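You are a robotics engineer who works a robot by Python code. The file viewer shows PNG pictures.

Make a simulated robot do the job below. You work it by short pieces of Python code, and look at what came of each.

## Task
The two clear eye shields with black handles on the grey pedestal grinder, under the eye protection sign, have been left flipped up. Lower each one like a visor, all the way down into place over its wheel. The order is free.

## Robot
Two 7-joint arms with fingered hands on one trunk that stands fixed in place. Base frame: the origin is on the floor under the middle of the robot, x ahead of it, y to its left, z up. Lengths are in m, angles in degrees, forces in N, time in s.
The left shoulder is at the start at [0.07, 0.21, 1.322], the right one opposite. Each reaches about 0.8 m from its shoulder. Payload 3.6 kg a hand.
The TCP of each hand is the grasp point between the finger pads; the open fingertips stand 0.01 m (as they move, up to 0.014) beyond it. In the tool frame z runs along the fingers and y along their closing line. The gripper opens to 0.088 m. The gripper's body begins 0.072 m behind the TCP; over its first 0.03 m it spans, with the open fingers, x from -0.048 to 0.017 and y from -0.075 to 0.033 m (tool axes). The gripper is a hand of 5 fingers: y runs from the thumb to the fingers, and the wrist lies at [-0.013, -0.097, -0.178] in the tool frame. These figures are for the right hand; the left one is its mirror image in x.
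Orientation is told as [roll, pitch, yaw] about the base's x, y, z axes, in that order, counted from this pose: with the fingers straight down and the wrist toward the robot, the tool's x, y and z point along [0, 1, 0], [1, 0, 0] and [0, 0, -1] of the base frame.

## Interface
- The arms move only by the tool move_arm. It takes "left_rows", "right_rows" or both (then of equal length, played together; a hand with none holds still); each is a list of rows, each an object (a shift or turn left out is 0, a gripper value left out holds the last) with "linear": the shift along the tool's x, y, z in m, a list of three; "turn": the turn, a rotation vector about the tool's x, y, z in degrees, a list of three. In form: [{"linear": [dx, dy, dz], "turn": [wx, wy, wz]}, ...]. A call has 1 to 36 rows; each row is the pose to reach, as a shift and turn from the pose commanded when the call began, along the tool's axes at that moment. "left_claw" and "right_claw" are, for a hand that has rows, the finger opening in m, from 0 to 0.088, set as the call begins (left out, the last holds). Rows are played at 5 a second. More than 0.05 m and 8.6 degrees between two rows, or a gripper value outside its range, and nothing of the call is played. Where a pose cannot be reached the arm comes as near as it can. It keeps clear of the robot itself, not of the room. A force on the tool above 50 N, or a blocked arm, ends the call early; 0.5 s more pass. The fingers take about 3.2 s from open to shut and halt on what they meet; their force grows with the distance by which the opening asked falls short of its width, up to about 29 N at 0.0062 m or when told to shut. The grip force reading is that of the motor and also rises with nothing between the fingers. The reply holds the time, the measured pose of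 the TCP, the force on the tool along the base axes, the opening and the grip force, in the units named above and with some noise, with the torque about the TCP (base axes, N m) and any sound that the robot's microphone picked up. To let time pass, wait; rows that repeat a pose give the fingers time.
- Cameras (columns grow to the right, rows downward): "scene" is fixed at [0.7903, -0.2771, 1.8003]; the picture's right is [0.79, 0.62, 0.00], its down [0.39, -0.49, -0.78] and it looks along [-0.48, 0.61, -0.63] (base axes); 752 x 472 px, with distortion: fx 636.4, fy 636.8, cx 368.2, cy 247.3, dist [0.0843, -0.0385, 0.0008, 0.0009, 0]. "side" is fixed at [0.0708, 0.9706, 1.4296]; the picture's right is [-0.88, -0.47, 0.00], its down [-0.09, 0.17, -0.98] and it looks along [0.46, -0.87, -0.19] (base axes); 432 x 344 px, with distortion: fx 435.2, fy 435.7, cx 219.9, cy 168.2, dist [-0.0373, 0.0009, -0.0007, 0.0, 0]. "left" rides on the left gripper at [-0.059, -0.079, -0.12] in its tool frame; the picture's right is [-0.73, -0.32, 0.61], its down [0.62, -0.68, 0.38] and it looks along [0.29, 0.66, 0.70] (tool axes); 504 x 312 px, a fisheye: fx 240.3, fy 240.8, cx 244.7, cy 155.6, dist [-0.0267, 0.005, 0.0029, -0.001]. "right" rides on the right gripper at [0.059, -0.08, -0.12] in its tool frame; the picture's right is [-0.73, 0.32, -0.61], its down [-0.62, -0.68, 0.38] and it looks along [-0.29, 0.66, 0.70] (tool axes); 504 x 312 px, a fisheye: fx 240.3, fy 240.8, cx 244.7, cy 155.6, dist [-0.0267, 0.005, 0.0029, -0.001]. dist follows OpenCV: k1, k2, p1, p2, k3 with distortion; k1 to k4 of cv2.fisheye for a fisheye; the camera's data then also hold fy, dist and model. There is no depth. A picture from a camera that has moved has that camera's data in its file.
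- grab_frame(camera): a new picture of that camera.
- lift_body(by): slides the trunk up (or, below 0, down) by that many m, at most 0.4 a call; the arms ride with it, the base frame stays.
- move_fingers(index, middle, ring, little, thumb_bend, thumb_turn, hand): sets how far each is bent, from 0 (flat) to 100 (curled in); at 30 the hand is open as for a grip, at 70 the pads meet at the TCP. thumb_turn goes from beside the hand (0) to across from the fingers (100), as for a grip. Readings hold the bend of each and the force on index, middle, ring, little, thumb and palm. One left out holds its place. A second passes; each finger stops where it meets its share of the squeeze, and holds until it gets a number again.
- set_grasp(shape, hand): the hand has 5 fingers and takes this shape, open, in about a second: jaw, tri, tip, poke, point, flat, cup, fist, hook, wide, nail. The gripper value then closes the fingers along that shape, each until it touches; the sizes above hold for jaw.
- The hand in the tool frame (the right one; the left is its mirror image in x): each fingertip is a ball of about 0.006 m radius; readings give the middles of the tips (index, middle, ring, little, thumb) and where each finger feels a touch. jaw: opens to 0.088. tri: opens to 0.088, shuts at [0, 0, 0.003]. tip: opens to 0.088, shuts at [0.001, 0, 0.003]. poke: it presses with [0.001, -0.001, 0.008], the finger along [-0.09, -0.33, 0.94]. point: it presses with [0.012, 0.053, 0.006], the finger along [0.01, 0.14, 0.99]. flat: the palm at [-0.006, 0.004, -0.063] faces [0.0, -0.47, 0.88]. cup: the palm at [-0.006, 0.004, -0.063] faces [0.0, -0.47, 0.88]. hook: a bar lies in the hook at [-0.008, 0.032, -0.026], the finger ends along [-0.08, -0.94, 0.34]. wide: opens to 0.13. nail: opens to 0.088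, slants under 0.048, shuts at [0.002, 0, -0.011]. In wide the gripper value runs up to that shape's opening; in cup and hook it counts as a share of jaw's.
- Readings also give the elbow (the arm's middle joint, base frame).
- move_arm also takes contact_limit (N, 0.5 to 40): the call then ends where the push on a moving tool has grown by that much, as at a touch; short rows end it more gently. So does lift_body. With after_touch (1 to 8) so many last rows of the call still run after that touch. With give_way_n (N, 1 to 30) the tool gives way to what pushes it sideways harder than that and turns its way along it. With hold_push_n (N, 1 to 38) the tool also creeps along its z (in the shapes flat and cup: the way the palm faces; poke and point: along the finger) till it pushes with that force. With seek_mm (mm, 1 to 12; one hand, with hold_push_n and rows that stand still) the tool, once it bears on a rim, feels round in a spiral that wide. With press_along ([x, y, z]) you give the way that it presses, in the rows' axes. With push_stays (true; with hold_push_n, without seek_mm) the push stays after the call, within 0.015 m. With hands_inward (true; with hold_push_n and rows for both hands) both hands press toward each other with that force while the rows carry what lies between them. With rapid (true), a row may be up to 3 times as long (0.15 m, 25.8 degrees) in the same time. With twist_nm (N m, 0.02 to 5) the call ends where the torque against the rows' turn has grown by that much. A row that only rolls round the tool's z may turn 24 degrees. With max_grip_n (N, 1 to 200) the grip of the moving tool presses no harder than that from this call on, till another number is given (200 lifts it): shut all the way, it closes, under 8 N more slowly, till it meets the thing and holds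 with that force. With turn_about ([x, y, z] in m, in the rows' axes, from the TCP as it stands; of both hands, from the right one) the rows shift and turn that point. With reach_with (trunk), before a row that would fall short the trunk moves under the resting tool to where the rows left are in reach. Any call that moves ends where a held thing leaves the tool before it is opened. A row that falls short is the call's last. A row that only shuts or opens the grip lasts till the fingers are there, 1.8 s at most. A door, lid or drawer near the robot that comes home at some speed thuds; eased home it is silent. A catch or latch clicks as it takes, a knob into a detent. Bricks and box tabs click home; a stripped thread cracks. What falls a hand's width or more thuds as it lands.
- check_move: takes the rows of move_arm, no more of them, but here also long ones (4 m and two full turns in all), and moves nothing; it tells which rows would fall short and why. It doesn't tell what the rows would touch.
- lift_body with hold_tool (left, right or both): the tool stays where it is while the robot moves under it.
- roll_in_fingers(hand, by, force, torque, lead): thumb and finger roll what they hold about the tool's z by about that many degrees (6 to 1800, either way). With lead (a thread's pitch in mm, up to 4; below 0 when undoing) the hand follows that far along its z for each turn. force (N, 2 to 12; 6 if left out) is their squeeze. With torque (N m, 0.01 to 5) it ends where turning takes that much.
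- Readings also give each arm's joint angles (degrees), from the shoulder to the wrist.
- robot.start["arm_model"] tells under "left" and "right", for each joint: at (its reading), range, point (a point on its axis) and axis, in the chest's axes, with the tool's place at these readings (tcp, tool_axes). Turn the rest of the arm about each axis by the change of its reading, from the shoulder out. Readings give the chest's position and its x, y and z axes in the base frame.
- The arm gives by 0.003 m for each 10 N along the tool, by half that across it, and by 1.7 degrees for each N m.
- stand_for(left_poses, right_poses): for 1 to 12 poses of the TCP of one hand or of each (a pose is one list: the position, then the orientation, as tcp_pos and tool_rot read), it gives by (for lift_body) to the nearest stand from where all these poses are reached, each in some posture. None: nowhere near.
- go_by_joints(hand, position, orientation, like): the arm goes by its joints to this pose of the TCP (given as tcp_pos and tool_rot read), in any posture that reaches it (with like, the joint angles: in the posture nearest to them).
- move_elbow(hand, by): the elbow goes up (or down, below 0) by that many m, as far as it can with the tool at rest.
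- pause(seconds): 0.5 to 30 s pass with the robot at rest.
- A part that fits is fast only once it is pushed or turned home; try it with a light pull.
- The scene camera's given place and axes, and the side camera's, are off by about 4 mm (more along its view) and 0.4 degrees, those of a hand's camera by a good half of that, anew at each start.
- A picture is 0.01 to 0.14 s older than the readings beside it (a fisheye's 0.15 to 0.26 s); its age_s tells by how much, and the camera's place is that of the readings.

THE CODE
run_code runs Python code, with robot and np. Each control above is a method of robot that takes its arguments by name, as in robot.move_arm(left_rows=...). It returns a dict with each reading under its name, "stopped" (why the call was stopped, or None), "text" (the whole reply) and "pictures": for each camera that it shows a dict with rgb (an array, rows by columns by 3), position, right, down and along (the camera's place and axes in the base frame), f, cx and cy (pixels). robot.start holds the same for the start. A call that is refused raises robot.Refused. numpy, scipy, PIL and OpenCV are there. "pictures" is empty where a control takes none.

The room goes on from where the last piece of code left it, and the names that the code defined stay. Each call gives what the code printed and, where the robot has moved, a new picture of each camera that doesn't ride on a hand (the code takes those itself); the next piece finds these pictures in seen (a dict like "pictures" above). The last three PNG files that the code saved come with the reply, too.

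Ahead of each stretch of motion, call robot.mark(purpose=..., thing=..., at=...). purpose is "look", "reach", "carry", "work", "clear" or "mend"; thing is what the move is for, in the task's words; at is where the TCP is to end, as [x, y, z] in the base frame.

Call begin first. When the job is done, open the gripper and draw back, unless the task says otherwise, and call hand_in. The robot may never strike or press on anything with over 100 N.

Request:
begin()

```text
The code runs in /workdir/runs/start0.
clock: 0.0
left_tcp_pos: [0.2882, 0.3356, 1.3927]
left_tool_rot: [-0.2, -0.1, -0.1]
left_contact_force: [-0.7, 0.1, -0.7]
left_ft_torque: [0.0, 0.01, 0.03]
left_finger_gap: 0.0876
left_gripper_force: 0.0
left_shape: jaw
left_bend: [30.0, 30.0, 30.0, 30.0, 30.0, 97.0]
left_finger forces: [0.0, 0.1, 0.1, 0.0, 0.0, 0.0]
left_fingertips: [[-0.0051, 0.0488, 0.0018], [0.0087, 0.0502, 0.0029], [0.0225, 0.0499, 0.0001], [0.0355, 0.0483, -0.0157], [0.0006, -0.0507, 0.0013]]
left_joint angles: [52.8, 124.2, -6.4, 129.5, 123.0, -78.3, 29.2]
left_elbow: [-0.0495, 0.466, 1.4492]
right_tcp_pos: [0.3442, 0.0522, 1.3973]
right_tool_rot: [0.0, 0.0, 0.1]
right_contact_force: [-1.1, 0.7, 0.3]
right_ft_torque: [-0.01, 0.02, 0.03]
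right_finger_gap: 0.0877
right_gripper_force: 0.0
right_shape: jaw
right_bend: [30.0, 30.0, 30.0, 30.0, 30.0, 97.0]
right_finger forces: [0.1, 0.0, 0.0, 0.0, 0.1, 0.0]
right_fingertips: [[0.0054, 0.0486, 0.0023], [-0.0088, 0.0503, 0.0027], [-0.0227, 0.0495, 0.0009], [-0.0368, 0.0481, -0.0158], [0.0002, -0.0503, 0.0008]]
right_joint angles: [153.2, 13.2, -97.9, 108.7, -66.1, 80.8, -88.2]
right_elbow: [0.2125, -0.2498, 1.5919]
trunk travel left (down, up): [-0.858, 0.082]
chest position: [0.0015, 0.0026, 1.3226]
chest axes: [[1.0, 0.0004, -0.001], [-0.0004, 1.0, -0.0014], [0.001, 0.0014, 1.0]]
at 0 s; pictures: scene, side
```

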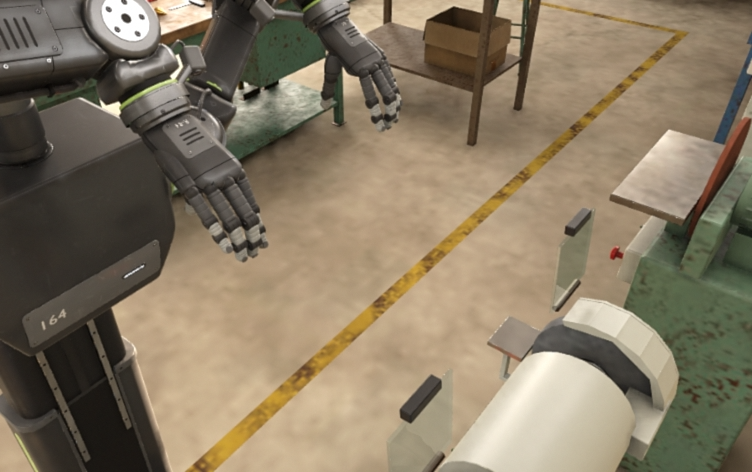

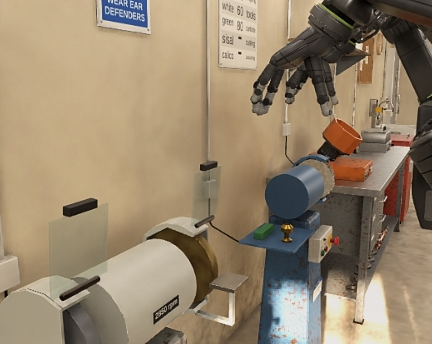

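```python
from PIL import Image
import cv2, json
print(robot.start.keys())
P={}
for c in ['scene','side','left','right']:
    r=robot.grab_frame(camera=c)
    p=r['pictures'][c]; P[c]=p
    print(c,{k:v for k,v in p.items() if k!='rgb'})
def sv(rgb,name,s=2,box=None):
    im=Image.fromarray(np.asarray(rgb).astype(np.uint8))
    if box: im=im.crop(box)
    im=im.resize((int(im.width*s),int(im.height*s)),Image.LANCZOS); im.save(name)
sv(P['side']['rgb'],'side.png',3)
sv(P['left']['rgb'],'left.png',2.5)
sv(P['right']['rgb'],'right.png',2.5)
print(robot.start['arm_model'])
```

```text
dict_keys(['stopped', 'text', 'clock', 'left_tcp_pos', 'left_tool_rot', 'left_contact_force', 'left_ft_torque', 'left_finger_gap', 'left_gripper_force', 'left_shape', 'left_bend', 'left_finger forces', 'left_fingertips', 'left_joint angles', 'left_elbow', 'right_tcp_pos', 'right_tool_rot', 'right_contact_force', 'right_ft_torque', 'right_finger_gap', 'right_gripper_force', 'right_shape', 'right_bend', 'right_finger forces', 'right_fingertips', 'right_joint angles', 'right_elbow', 'trunk travel left (down, up)', 'chest position', 'chest axes', 'pictures', 'arm_model'])
scene {'position': array([ 0.7903, -0.2771,  1.8003]), 'right': array([0.7866, 0.6175, 0.    ]), 'down': array([ 0.3865, -0.4924, -0.7799]), 'along': array([-0.4816,  0.6134, -0.626 ]), 'f': 636.4, 'cx': 368.2, 'cy': 247.3, 'fy': 636.8, 'dist': array([ 0.0843, -0.0385,  0.0008,  0.0009,  0.    ]), 'model': 'radial', 'age_s': 0.017}
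side {'position': array([0.0708, 0.9706, 1.4296]), 'right': array([-0.8821, -0.4711,  0.    ]), 'down': array([-0.0908,  0.1701, -0.9812]), 'along': array([ 0.4623, -0.8655, -0.1928]), 'f': 435.2, 'cx': 219.9, 'cy': 168.2, 'fy': 435.7, 'dist': array([-0.0373,  0.0009, -0.0007,  0.    ,  0.    ]), 'model': 'radial', 'age_s': 0.018}
left {'position': array([0.2086, 0.2762, 1.5127]), 'right': array([-0.3237, -0.7263, -0.6064]), 'down': array([-0.6822,  0.6232, -0.3824]), 'along': array([ 0.6556,  0.2899, -0.6972]), 'f': 240.3, 'cx': 244.7, 'cy': 155.6, 'fy': 240.8, 'dist': array([-0.0267,  0.005 ,  0.0029, -0.001 ]), 'model': 'fisheye', 'age_s': 0.232}
right {'position': array([0.2658, 0.1119, 1.518 ]), 'right': array([ 0.3233, -0.7261,  0.6069]), 'down': array([-0.6824, -0.6232, -0.3821]), 'along': array([ 0.6557, -0.2905, -0.697 ]), 'f': 240.3, 'cx': 244.7, 'cy': 155.6, 'fy': 240.8, 'dist': array([-0.0267,  0.005 ,  0.0029, -0.001 ]), 'model': 'fisheye', 'age_s': 0.248}
{'left': {'at': [52.82, 124.25, -6.38, 129.52, 123.01, -78.26, 29.22], 'range': [[-66.0, 170.0], [-23.0, 147.0], [-147.0, 147.0], [2.0, 144.0], [-164.0, 164.0], [-81.0, 81.0], [-172.0, 172.0]], 'point': [[0.0687, 0.1406, 0.0004], [0.0687, 0.2085, 0.0005], [0.0274, 0.2845, 0.0319], [-0.0494, 0.4637, 0.1265], [0.028, 0.4389, 0.1806], [0.1873, 0.3442, 0.2502], [0.2205, 0.3442, 0.2064]], 'axis': [[0.0, -1.0, -0.0014], [0.6035, -0.0011, 0.7974], [0.4487, -0.8262, -0.3407], [0.588, 0.5601, -0.5836], [-0.8047, 0.4782, -0.3518], [-0.3891, -0.8724, -0.2958], [-0.6028, -0.0017, 0.7979]], 'slides': [False, False, False, False, False, False, False], 'tcp': [0.2844, 0.3319, 0.0725], 'tool_axes': [[-0.0004, 1.0, 0.0018], [1.0, 0.0004, 0.0012], [0.0012, 0.0018, -1.0]]}, 'right': {'at': [153.2, 13.19, -97.86, 108.73, -66.12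, 80.77, -88.17], 'range': [[-66.0, 170.0], [-23.0, 147.0], [-147.0, 147.0], [2.0, 144.0], [-164.0, 164.0], [-81.0, 81.0], [-172.0, 172.0]], 'point': [[0.0687, -0.1442, 0.0], [0.0687, -0.2121, -0.0001], [0.109, -0.2332, 0.0799], [0.2096, -0.2544, 0.2707], [0.2304, -0.1597, 0.2825], [0.2445, 0.0357, 0.2538], [0.2777, 0.0358, 0.2099]], 'axis': [[0.0, -1.0, -0.0014], [0.893, 0.0006, -0.45], [0.4382, -0.2293, 0.8692], [-0.8706, 0.1324, 0.4738], [0.0712, 0.9869, -0.145], [-0.7976, -0.0309, -0.6024], [0.6026, 0.0018, -0.798]], 'slides': [False, False, False, False, False, False, False], 'tcp': [0.3416, 0.0487, 0.076], 'tool_axes': [[-0.0003, 1.0, 0.002], [1.0, 0.0003, 0.001], [0.001, 0.002, -1.0]]}}
at 0 s; pictures: side.png, left.png, right.png
```

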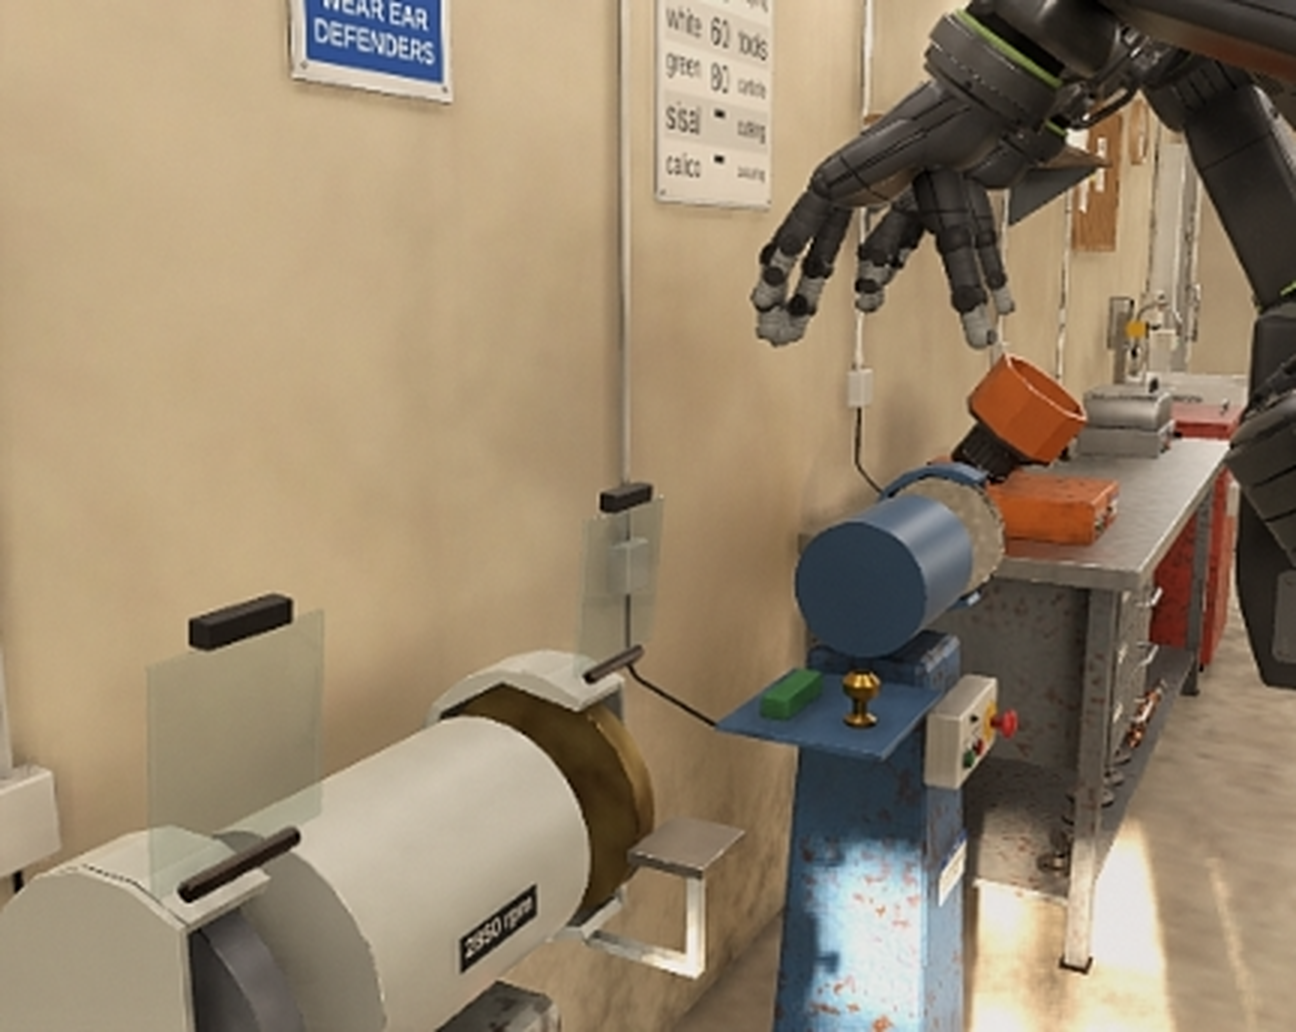

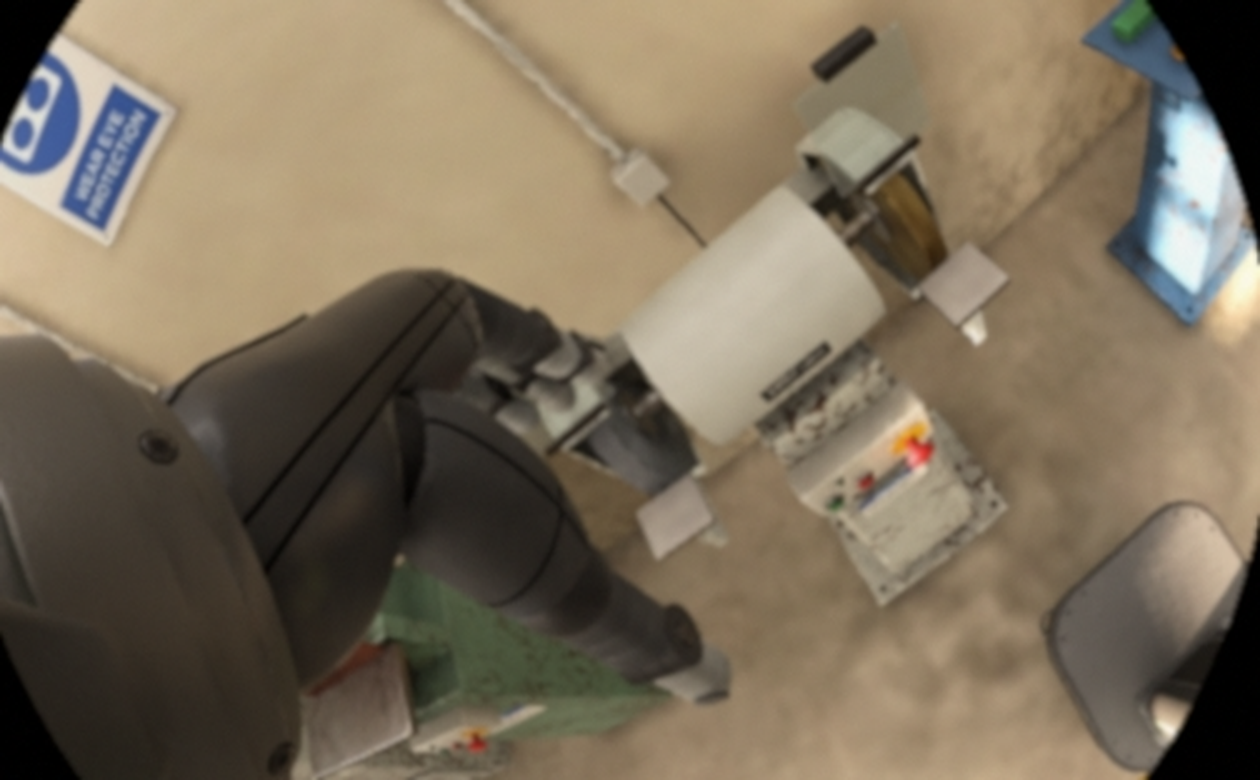

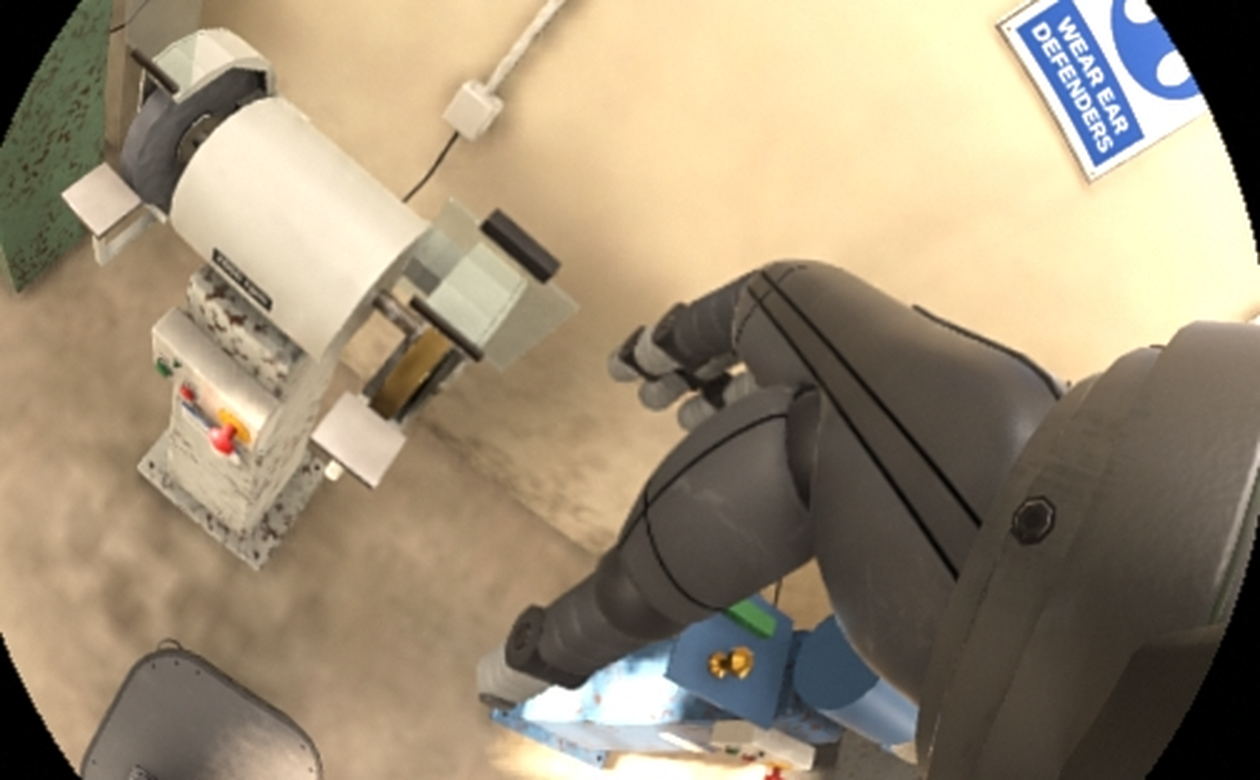

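```python
def avg(c,n=6):
    L=[]
    for i in range(n):
        p=robot.grab_frame(camera=c)['pictures'][c]; L.append(p['rgb'].astype(float))
    p=dict(p); p['rgb']=np.mean(L,0); return p
for c in P: P[c]=avg(c)
from PIL import ImageDraw
def zoom(p,box,s,name,pts=None,step=10):
    im=Image.fromarray(np.clip(p['rgb'],0,255).astype(np.uint8)).crop(box)
    im=im.resize((int(im.width*s),int(im.height*s)),Image.BICUBIC)
    d=ImageDraw.Draw(im)
    for x in range((box[0]//step+1)*step,box[2],step):
        X=(x-box[0]+0.5)*s; d.line([(X,0),(X,8)],fill=(255,0,0)); d.text((X+2,8),str(x),fill=(255,0,0))
    for y in range((box[1]//step+1)*step,box[3],step):
        Y=(y-box[1]+0.5)*s; d.line([(0,Y),(8,Y)],fill=(255,0,0)); d.text((10,Y-4),str(y),fill=(255,0,0))
    if pts is not None:
        for u,v in pts:
            X=(u-box[0]+0.5)*s;Y=(v-box[1]+0.5)*s
            d.ellipse([X-2,Y-2,X+2,Y+2],fill=(255,0,255))
    im.save(name)
zoom(P['scene'],(530,190,630,330),8,'a.png')
zoom(P['scene'],(370,355,480,472),8,'b.png')
zoom(P['side'],(35,185,135,315),8,'c.png')
```

```text
at 0 s; pictures: a.png, b.png, c.png
```

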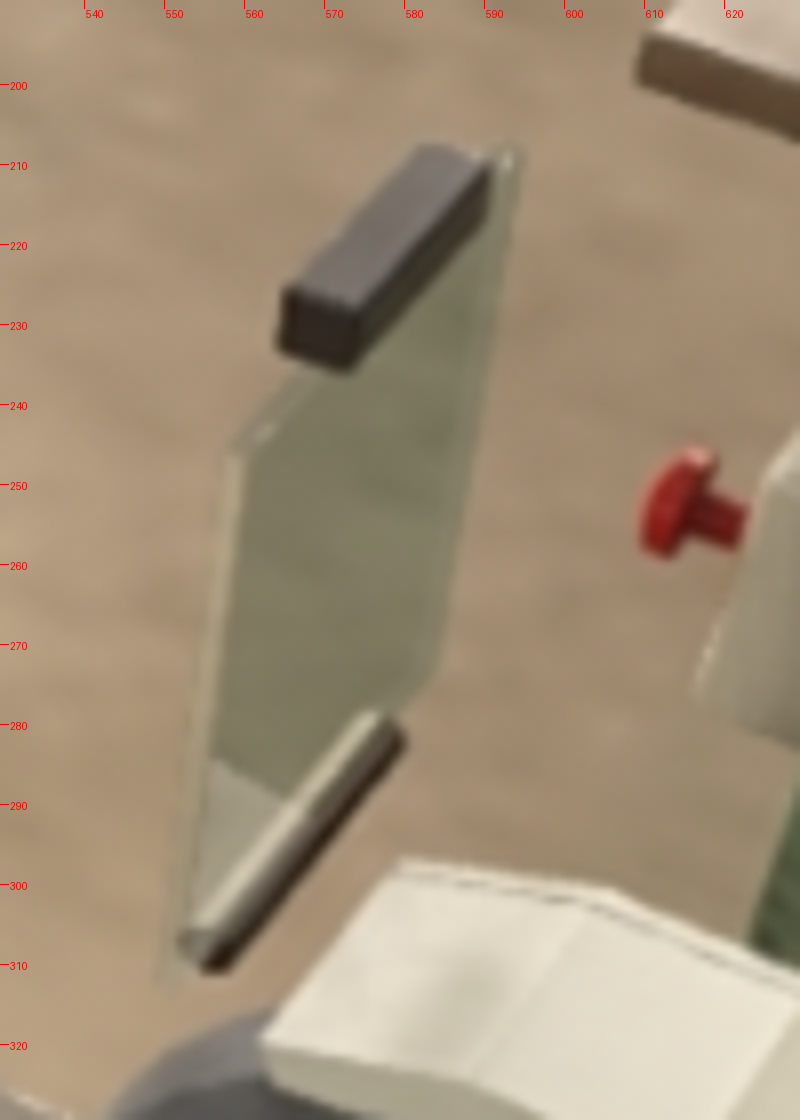

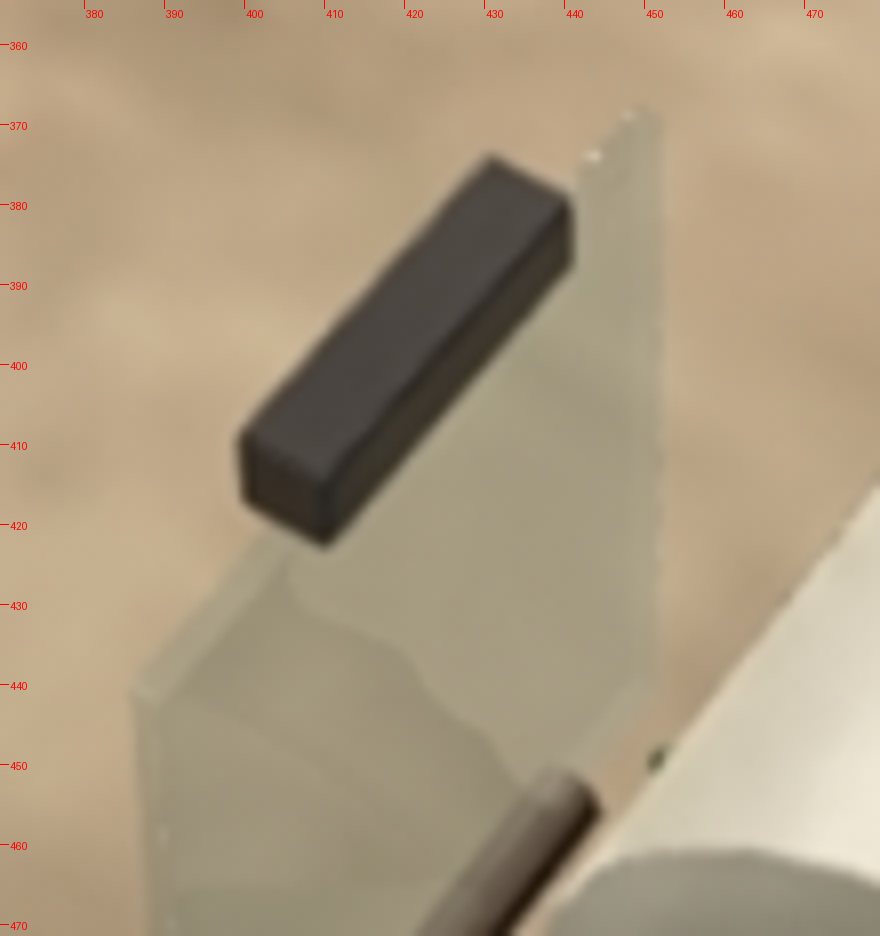

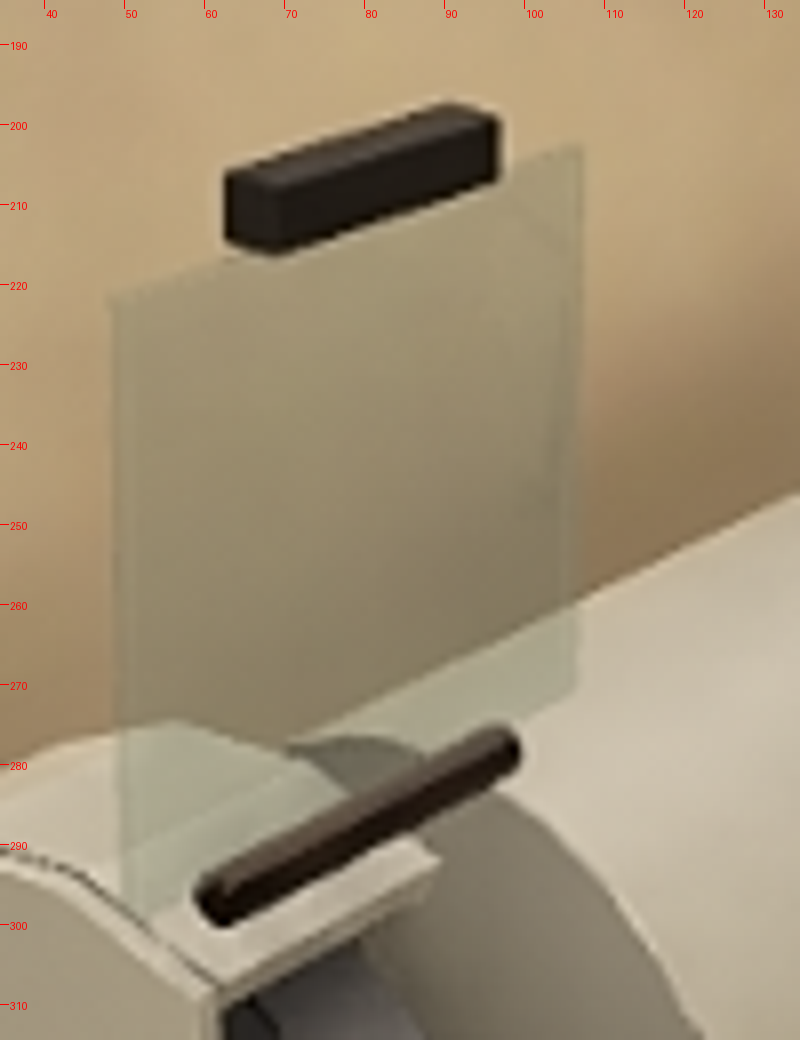

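```python
zoom(P['side'],(170,150,260,250),10,'d.png')
zoom(P['right'],(150,70,250,160),10,'e.png')
zoom(P['left'],(305,0,395,90),10,'f.png')
```

```text
at 0 s; pictures: d.png, e.png, f.png
```

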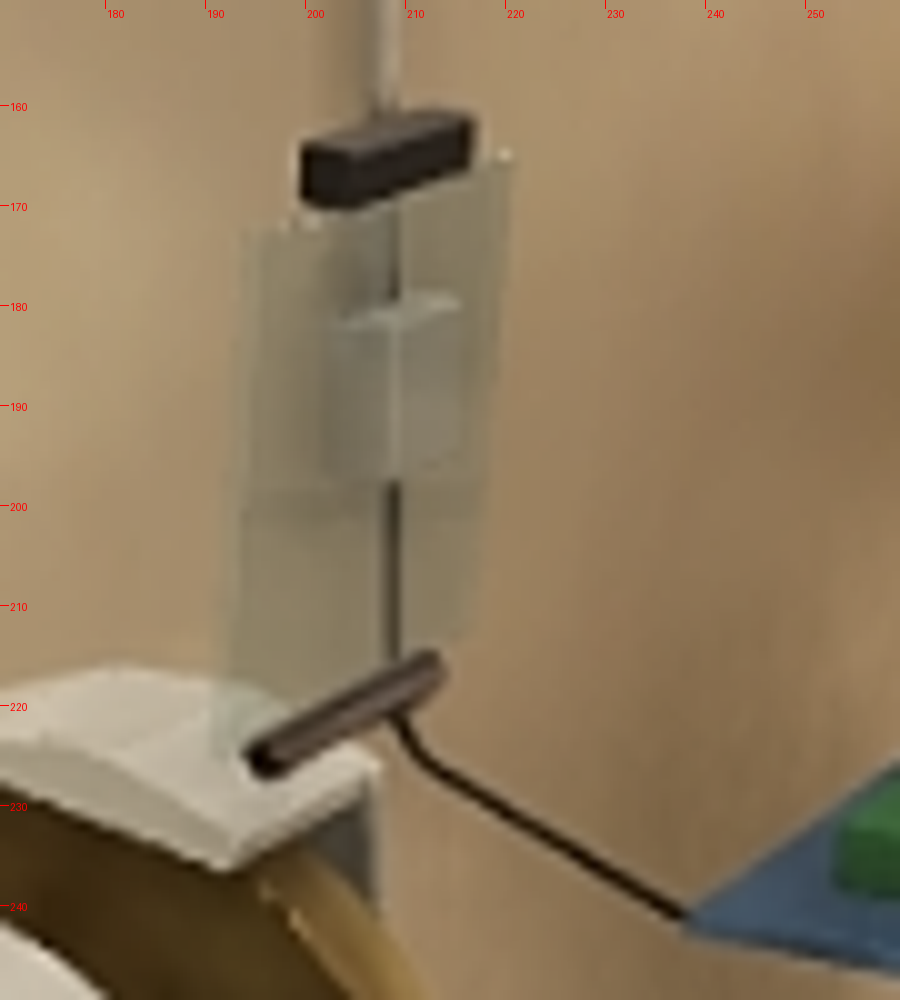

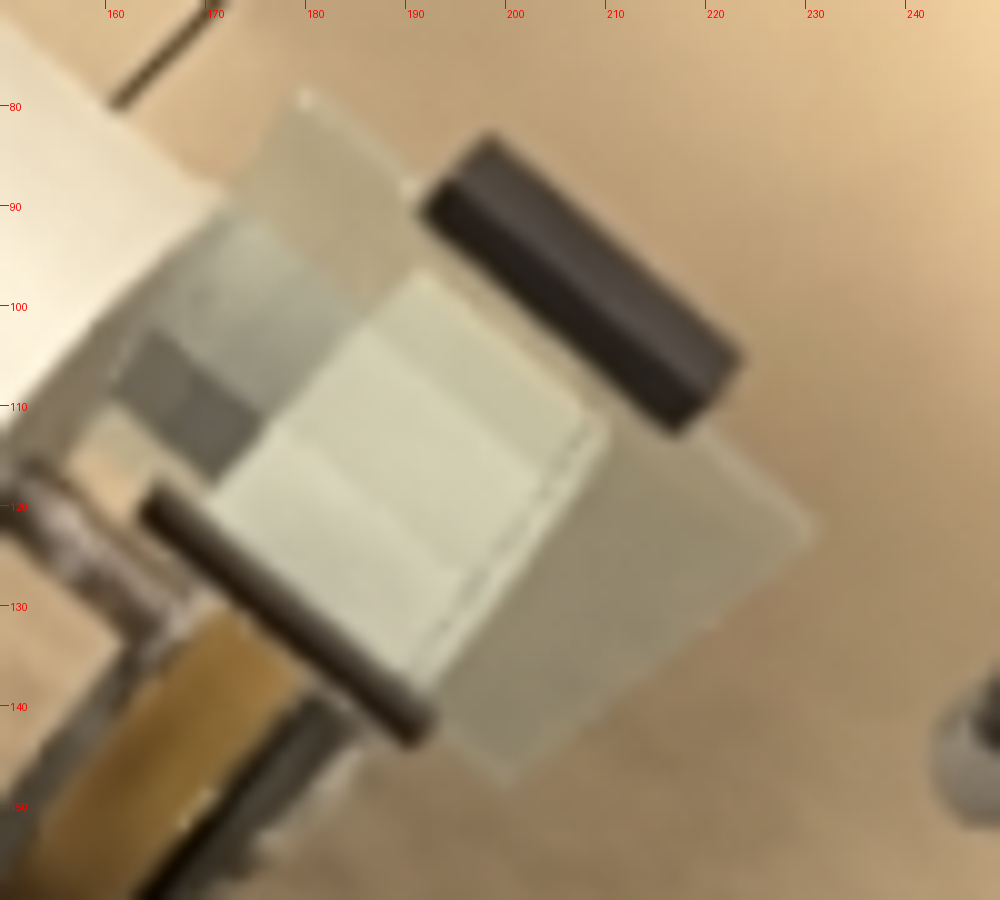

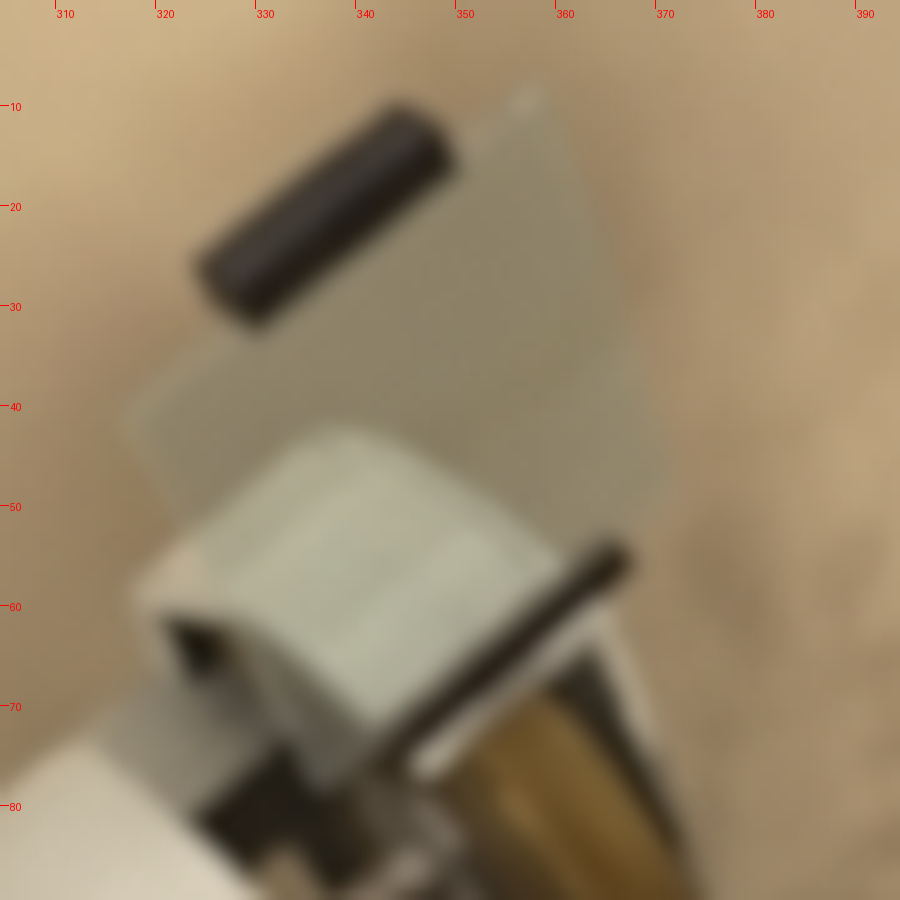

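```python
def Kof(p): return np.array([[p['f'],0,p['cx']],[0,p.get('fy',p['f']),p['cy']],[0,0,1.]])
def ray(p,uv):
    pt=np.array([[uv]],float)
    if p.get('model')=='fisheye': n=cv2.fisheye.undistortPoints(pt,Kof(p),np.array(p['dist'],float))[0,0]
    else: n=cv2.undistortPoints(pt,Kof(p),np.array(p['dist'],float))[0,0]
    d=n[0]*np.array(p['right'])+n[1]*np.array(p['down'])+np.array(p['along'])
    return np.array(p['position']),d/np.linalg.norm(d)
def proj(p,X):
    X=np.atleast_2d(X)-np.array(p['position']); C=np.stack([X@p['right'],X@p['down'],X@p['along']],1)
    if p.get('model')=='fisheye': return cv2.fisheye.projectPoints(C[:,None,:],np.zeros(3),np.zeros(3),Kof(p),np.array(p['dist'],float))[0][:,0]
    return cv2.projectPoints(C,np.zeros(3),np.zeros(3),Kof(p),np.array(p['dist'],float))[0][:,0]
def tri(obs):
    A=np.zeros((3,3));b=np.zeros(3);R=[]
    for p,uv in obs:
        o,d=ray(p,uv);M=np.eye(3)-np.outer(d,d);A+=M;b+=M@o;R.append((o,M))
    X=np.linalg.solve(A,b)
    return X,[round(float(np.linalg.norm(M@(X-o)))*1000,1) for o,M in R]
S,D,L,Rr=P['scene'],P['side'],P['left'],P['right']
pts={
'A top -x-y':[(S,(565,225)),(D,(97,199))],
'A top +x-y':[(S,(574.5,227.5)),(D,(90.5,197))],
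'A top +x+y':[(S,(591,210)),(D,(62.5,206))],
'A top -x+y':[(S,(582.5,207)),(D,(69,207.7))],
'A bot -x-y':[(S,(564,233)),(D,(97,207))],
'A hinge -y':[(S,(555,308.3)),(D,(96.7,278)),(Rr,(70,35.5))],
'A hinge +y':[(S,(577,281)),(D,(61.7,296.7)),(Rr,(53,20.5))],
'A pane top -y':[(S,(558.7,246)),(D,(106.5,202.5))],
'A pane top +y':[(S,(594,207.5)),(D,(49,221.5))],
'B top -x-y':[(S,(399,408.5)),(D,(217,161.2)),(Rr,(220,110))],
'B top +x-y':[(S,(409.7,414.5)),(D,(212,160.5)),(Rr,(224,105))],
'B top +x+y':[(S,(441,379.2)),(D,(199.6,164)),(Rr,(198.7,82.5))],
'B top -x+y':[(S,(430.7,373.6)),(D,(204.5,164.9)),(Rr,(194,87))],
'B bot -x-y':[(S,(399.7,417)),(D,(216.7,166.2)),(Rr,(217,113.3))],
'B hinge +y':[(S,(440.5,454)),(D,(196,225.2)),(Rr,(164.7,119.3))],
'B hinge -y':[(L,(366.5,54.7)),(D,(212,216.7)),(Rr,(191.7,142.5))],
'B pane top -y':[(S,(387.5,441)),(D,(220.3,165)),(Rr,(231,122)),(L,(358,8))],
'B pane top +y':[(S,(451,368)),(D,(194.5,172.5)),(Rr,(180,78.5)),(L,(316,41))],
}
np.set_printoptions(precision=4,suppress=True)
T={}
for k,v in pts.items():
    T[k],e=tri(v);print(k,T[k],e)
zoom(P['right'],(10,0,180,210),5,'e.png')
zoom(P['side'],(130,200,270,344),7,'d.png')
zoom(P['scene'],(470,280,690,472),5,'a.png')
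```

```text
A top -x-y [0.5564 0.4761 1.2495] [0.7, 0.7]
A top +x-y [0.5701 0.4764 1.2512] [0.8, 0.8]
A top +x+y [0.5708 0.5329 1.2503] [0.5, 0.5]
A top -x+y [0.5575 0.5331 1.2497] [0.8, 0.8]
A bot -x-y [0.5579 0.4757 1.2361] [0.7, 0.7]
A hinge -y [0.5781 0.4637 1.1061] [2.1, 1.5, 2.2]
A hinge +y [0.577  0.5423 1.1069] [0.6, 0.7, 0.9]
A pane top -y [0.5649 0.4454 1.2348] [0.1, 0.1]
A pane top +y [0.5659 0.5635 1.2357] [0.4, 0.4]
B top -x-y [0.5585 0.0735 1.2476] [1.9, 1.7, 3.0]
B top +x-y [0.5723 0.0734 1.2487] [1.9, 2.3, 3.5]
B top +x+y [0.5724 0.1315 1.2496] [1.3, 2.2, 3.1]
B top -x+y [0.5588 0.132  1.2483] [1.4, 1.6, 2.4]
B bot -x-y [0.5601 0.0727 1.2354] [1.7, 2.0, 3.3]
B hinge +y [0.5783 0.1407 1.105 ] [2.1, 1.9, 3.5]
B hinge -y [0.5803 0.0632 1.1047] [2.4, 3.3, 2.0]
B pane top -y [0.5677 0.0428 1.2345] [2.9, 4.3, 3.8, 2.7]
B pane top +y [0.5677 0.1616 1.2363] [1.4, 2.7, 0.6, 2.8]
at 0 s; pictures: e.png, d.png, a.png
```

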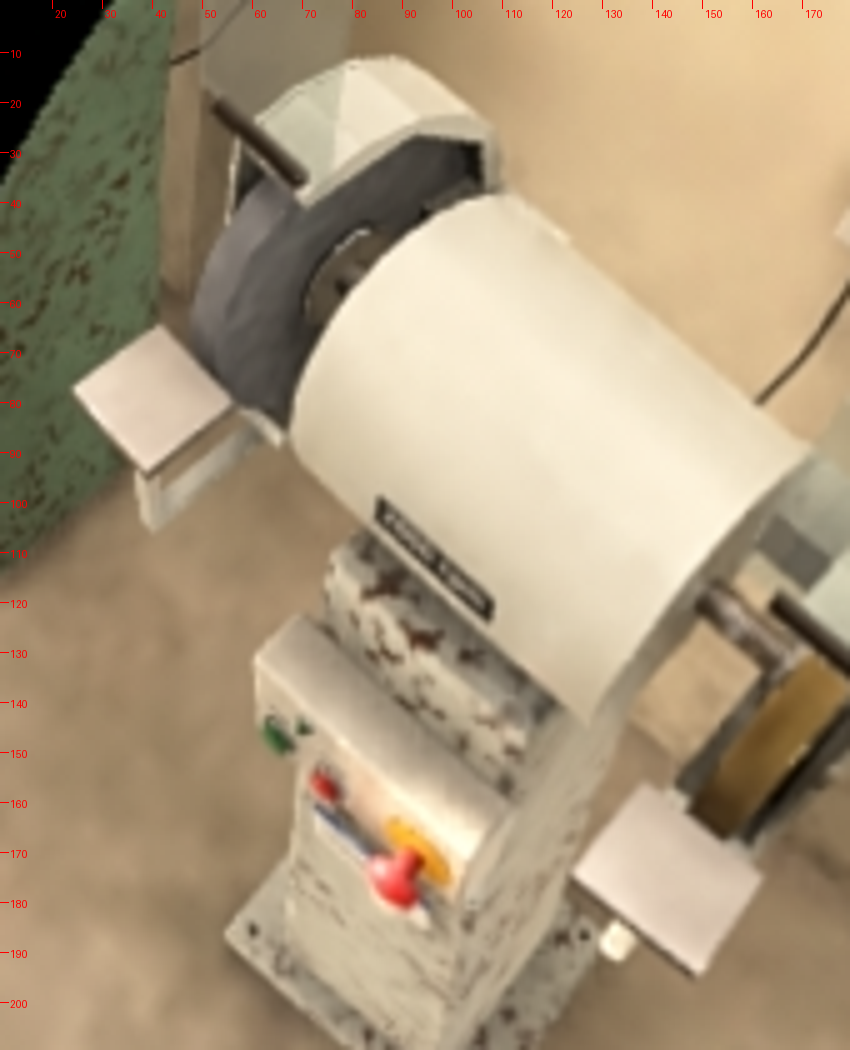

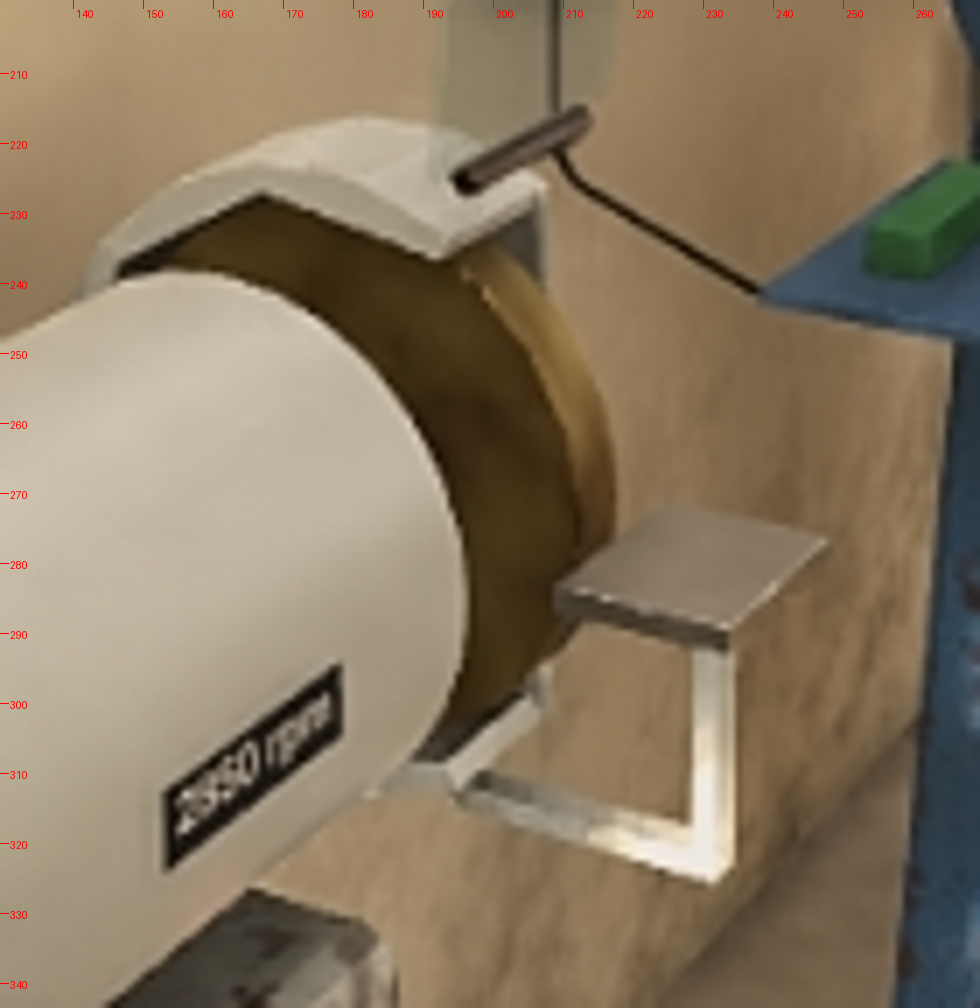

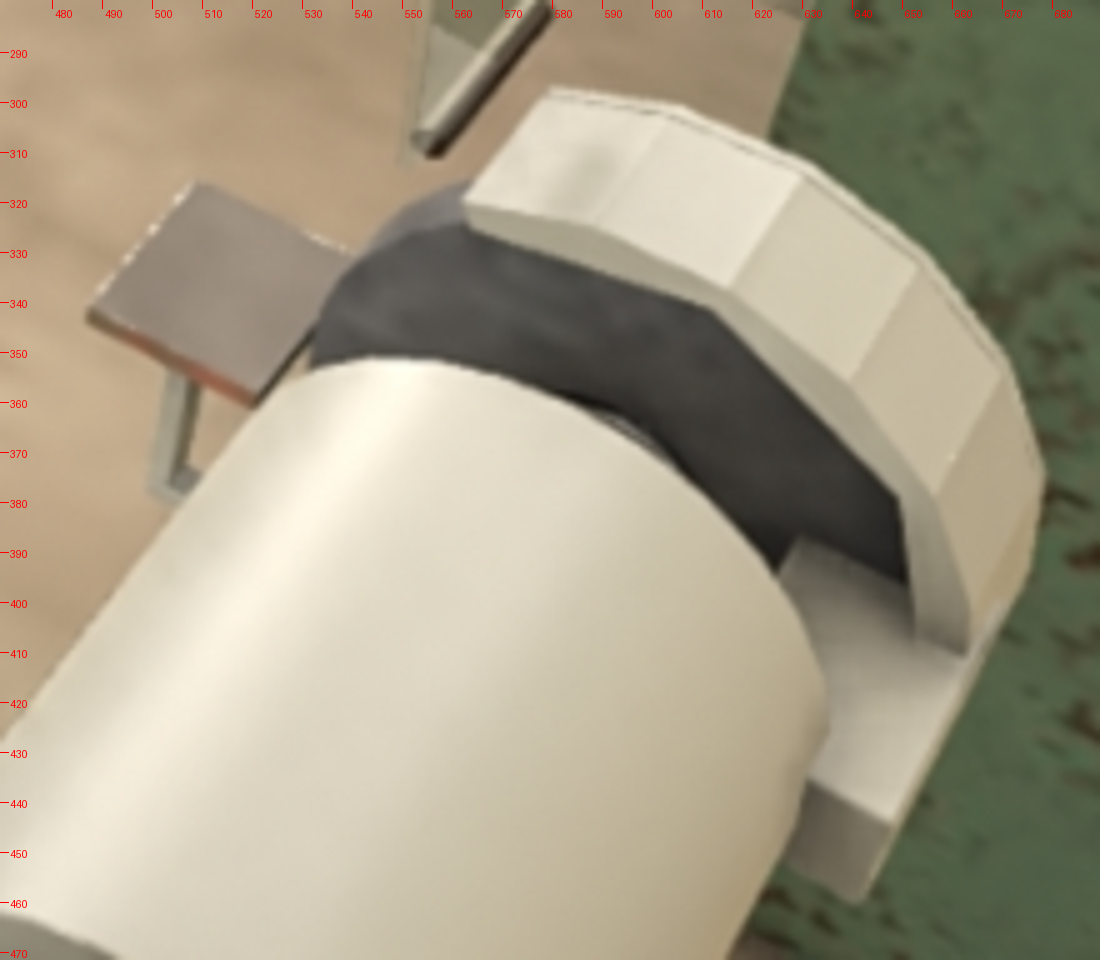

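```python
from scipy.spatial.transform import Rotation as Rot, Slerp
pts={
'A rest -x-y':[(S,(486.5,342)),(Rr,(38.7,94))],
'A rest -x+y':[(S,(508.5,316)),(Rr,(24,77))],
'A rest +x-y':[(S,(520.5,358)),(Rr,(56,80))],
'B rest -x+y':[(D,(233.5,289.3)),(Rr,(124,174))],
'B rest -x-y':[(D,(248,276.5)),(Rr,(149.3,194))],
'B rest +x+y':[(D,(208.7,283.3)),(Rr,(138,156.5))],
'B guard +y':[(D,(192,236.3)),(L,(337,78.5))],
'A guard -y':[(S,(562,319.5)),(D,(89.5,292))],
}
for k,v in pts.items():
    T[k],e=tri(v);print(k,T[k],e)
R0=np.array([[0,1,0],[1,0,0],[0,0,-1.]]).T
def Rof(rpy): return Rot.from_euler('xyz',rpy,degrees=True).as_matrix()@R0
def rpyof(R): return Rot.from_matrix(R@R0.T).as_euler('xyz',degrees=True)
def Rth(th): return Rot.from_euler('y',-th,degrees=True).as_matrix()@R0
print(Rth(30))
H={'left':np.array([0.5775,0.504,1.1065]),'right':np.array([0.5793,0.1023,1.105])}
RAD=0.137
def arc(h,phi,r=RAD):
    a=np.radians(phi); return H[h]+r*np.array([-np.sin(a),0,np.cos(a)])
def rows(p0,Ra,poses):
    return [{'linear':(Ra.T@(p-p0)).tolist(),'turn':Rot.from_matrix(Ra.T@R).as_rotvec(degrees=True).tolist()} for p,R in poses]
st=robot.start
for h in ['left','right']:
    p0=np.array(st[h+'_tcp_pos']);Ra=Rof(st[h+'_tool_rot'])
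    poses=[(arc(h,5.5,0.18),Rth(5.5))]+[(arc(h,f),Rth(f)) for f in np.arange(5.5,141,10)]
    r=robot.check_move(**{h+'_rows':rows(p0,Ra,poses)})
    print(h,r['text'])
    r=robot.stand_for(**{h+'_poses':[list(arc(h,f))+list(rpyof(Rth(f))) for f in [5.5,30,60,85,110,120,130]]})
    print(r['text'])
```

```text
A rest -x-y [0.4779 0.4596 0.97  ] [2.6, 2.6]
A rest -x+y [0.4779 0.5375 0.9725] [2.0, 2.0]
A rest +x-y [0.5418 0.4602 0.9719] [1.5, 1.5]
B rest -x+y [0.4802 0.1423 0.9662] [2.3, 2.3]
B rest -x-y [0.4802 0.0636 0.9654] [2.9, 2.9]
B rest +x+y [0.5437 0.1422 0.9656] [0.4, 0.4]
B guard +y [0.5908 0.1523 1.085 ] [10.7, 10.7]
A guard -y [0.5879 0.4737 1.0808] [0.2, 0.2]
[[ 0.     0.866  0.5  ]
 [ 1.     0.     0.   ]
 [ 0.     0.5   -0.866]]
left left hand would fall short: row 10, 11, 12, 13, 14, 15 (row 10: joint 2, 3 at its end (1 is at the shoulder); short by 0.015 m and 6.0 degrees; the last pose is in reach with the trunk moved by -0.25 m; with reach_with the robot looks for a place from which the rows are in reach)
left fingertips at the last pose, as now bent (base frame): [[0.445, 0.499, 1.046], [0.445, 0.513, 1.047], [0.443, 0.527, 1.045], [0.433, 0.54, 1.033], [0.514, 0.505, 0.976]]
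by: -0.2
right right hand would fall short: row 6, 7, 8, 9, 10, 11, 12, 13, 14, 15 (row 6: the arm would meet the robot's body; short by 0.014 m and 6.0 degrees; the last pose is in reach with the trunk moved by -0.3 m; with reach_with the robot looks for a place from which the rows are in reach)
right fingertips at the last pose, as now bent (base frame): [[0.449, 0.106, 1.043], [0.449, 0.092, 1.045], [0.446, 0.078, 1.043], [0.437, 0.065, 1.03], [0.519, 0.101, 0.973]]
by: None
at 0 s; pictures: scene, side
```

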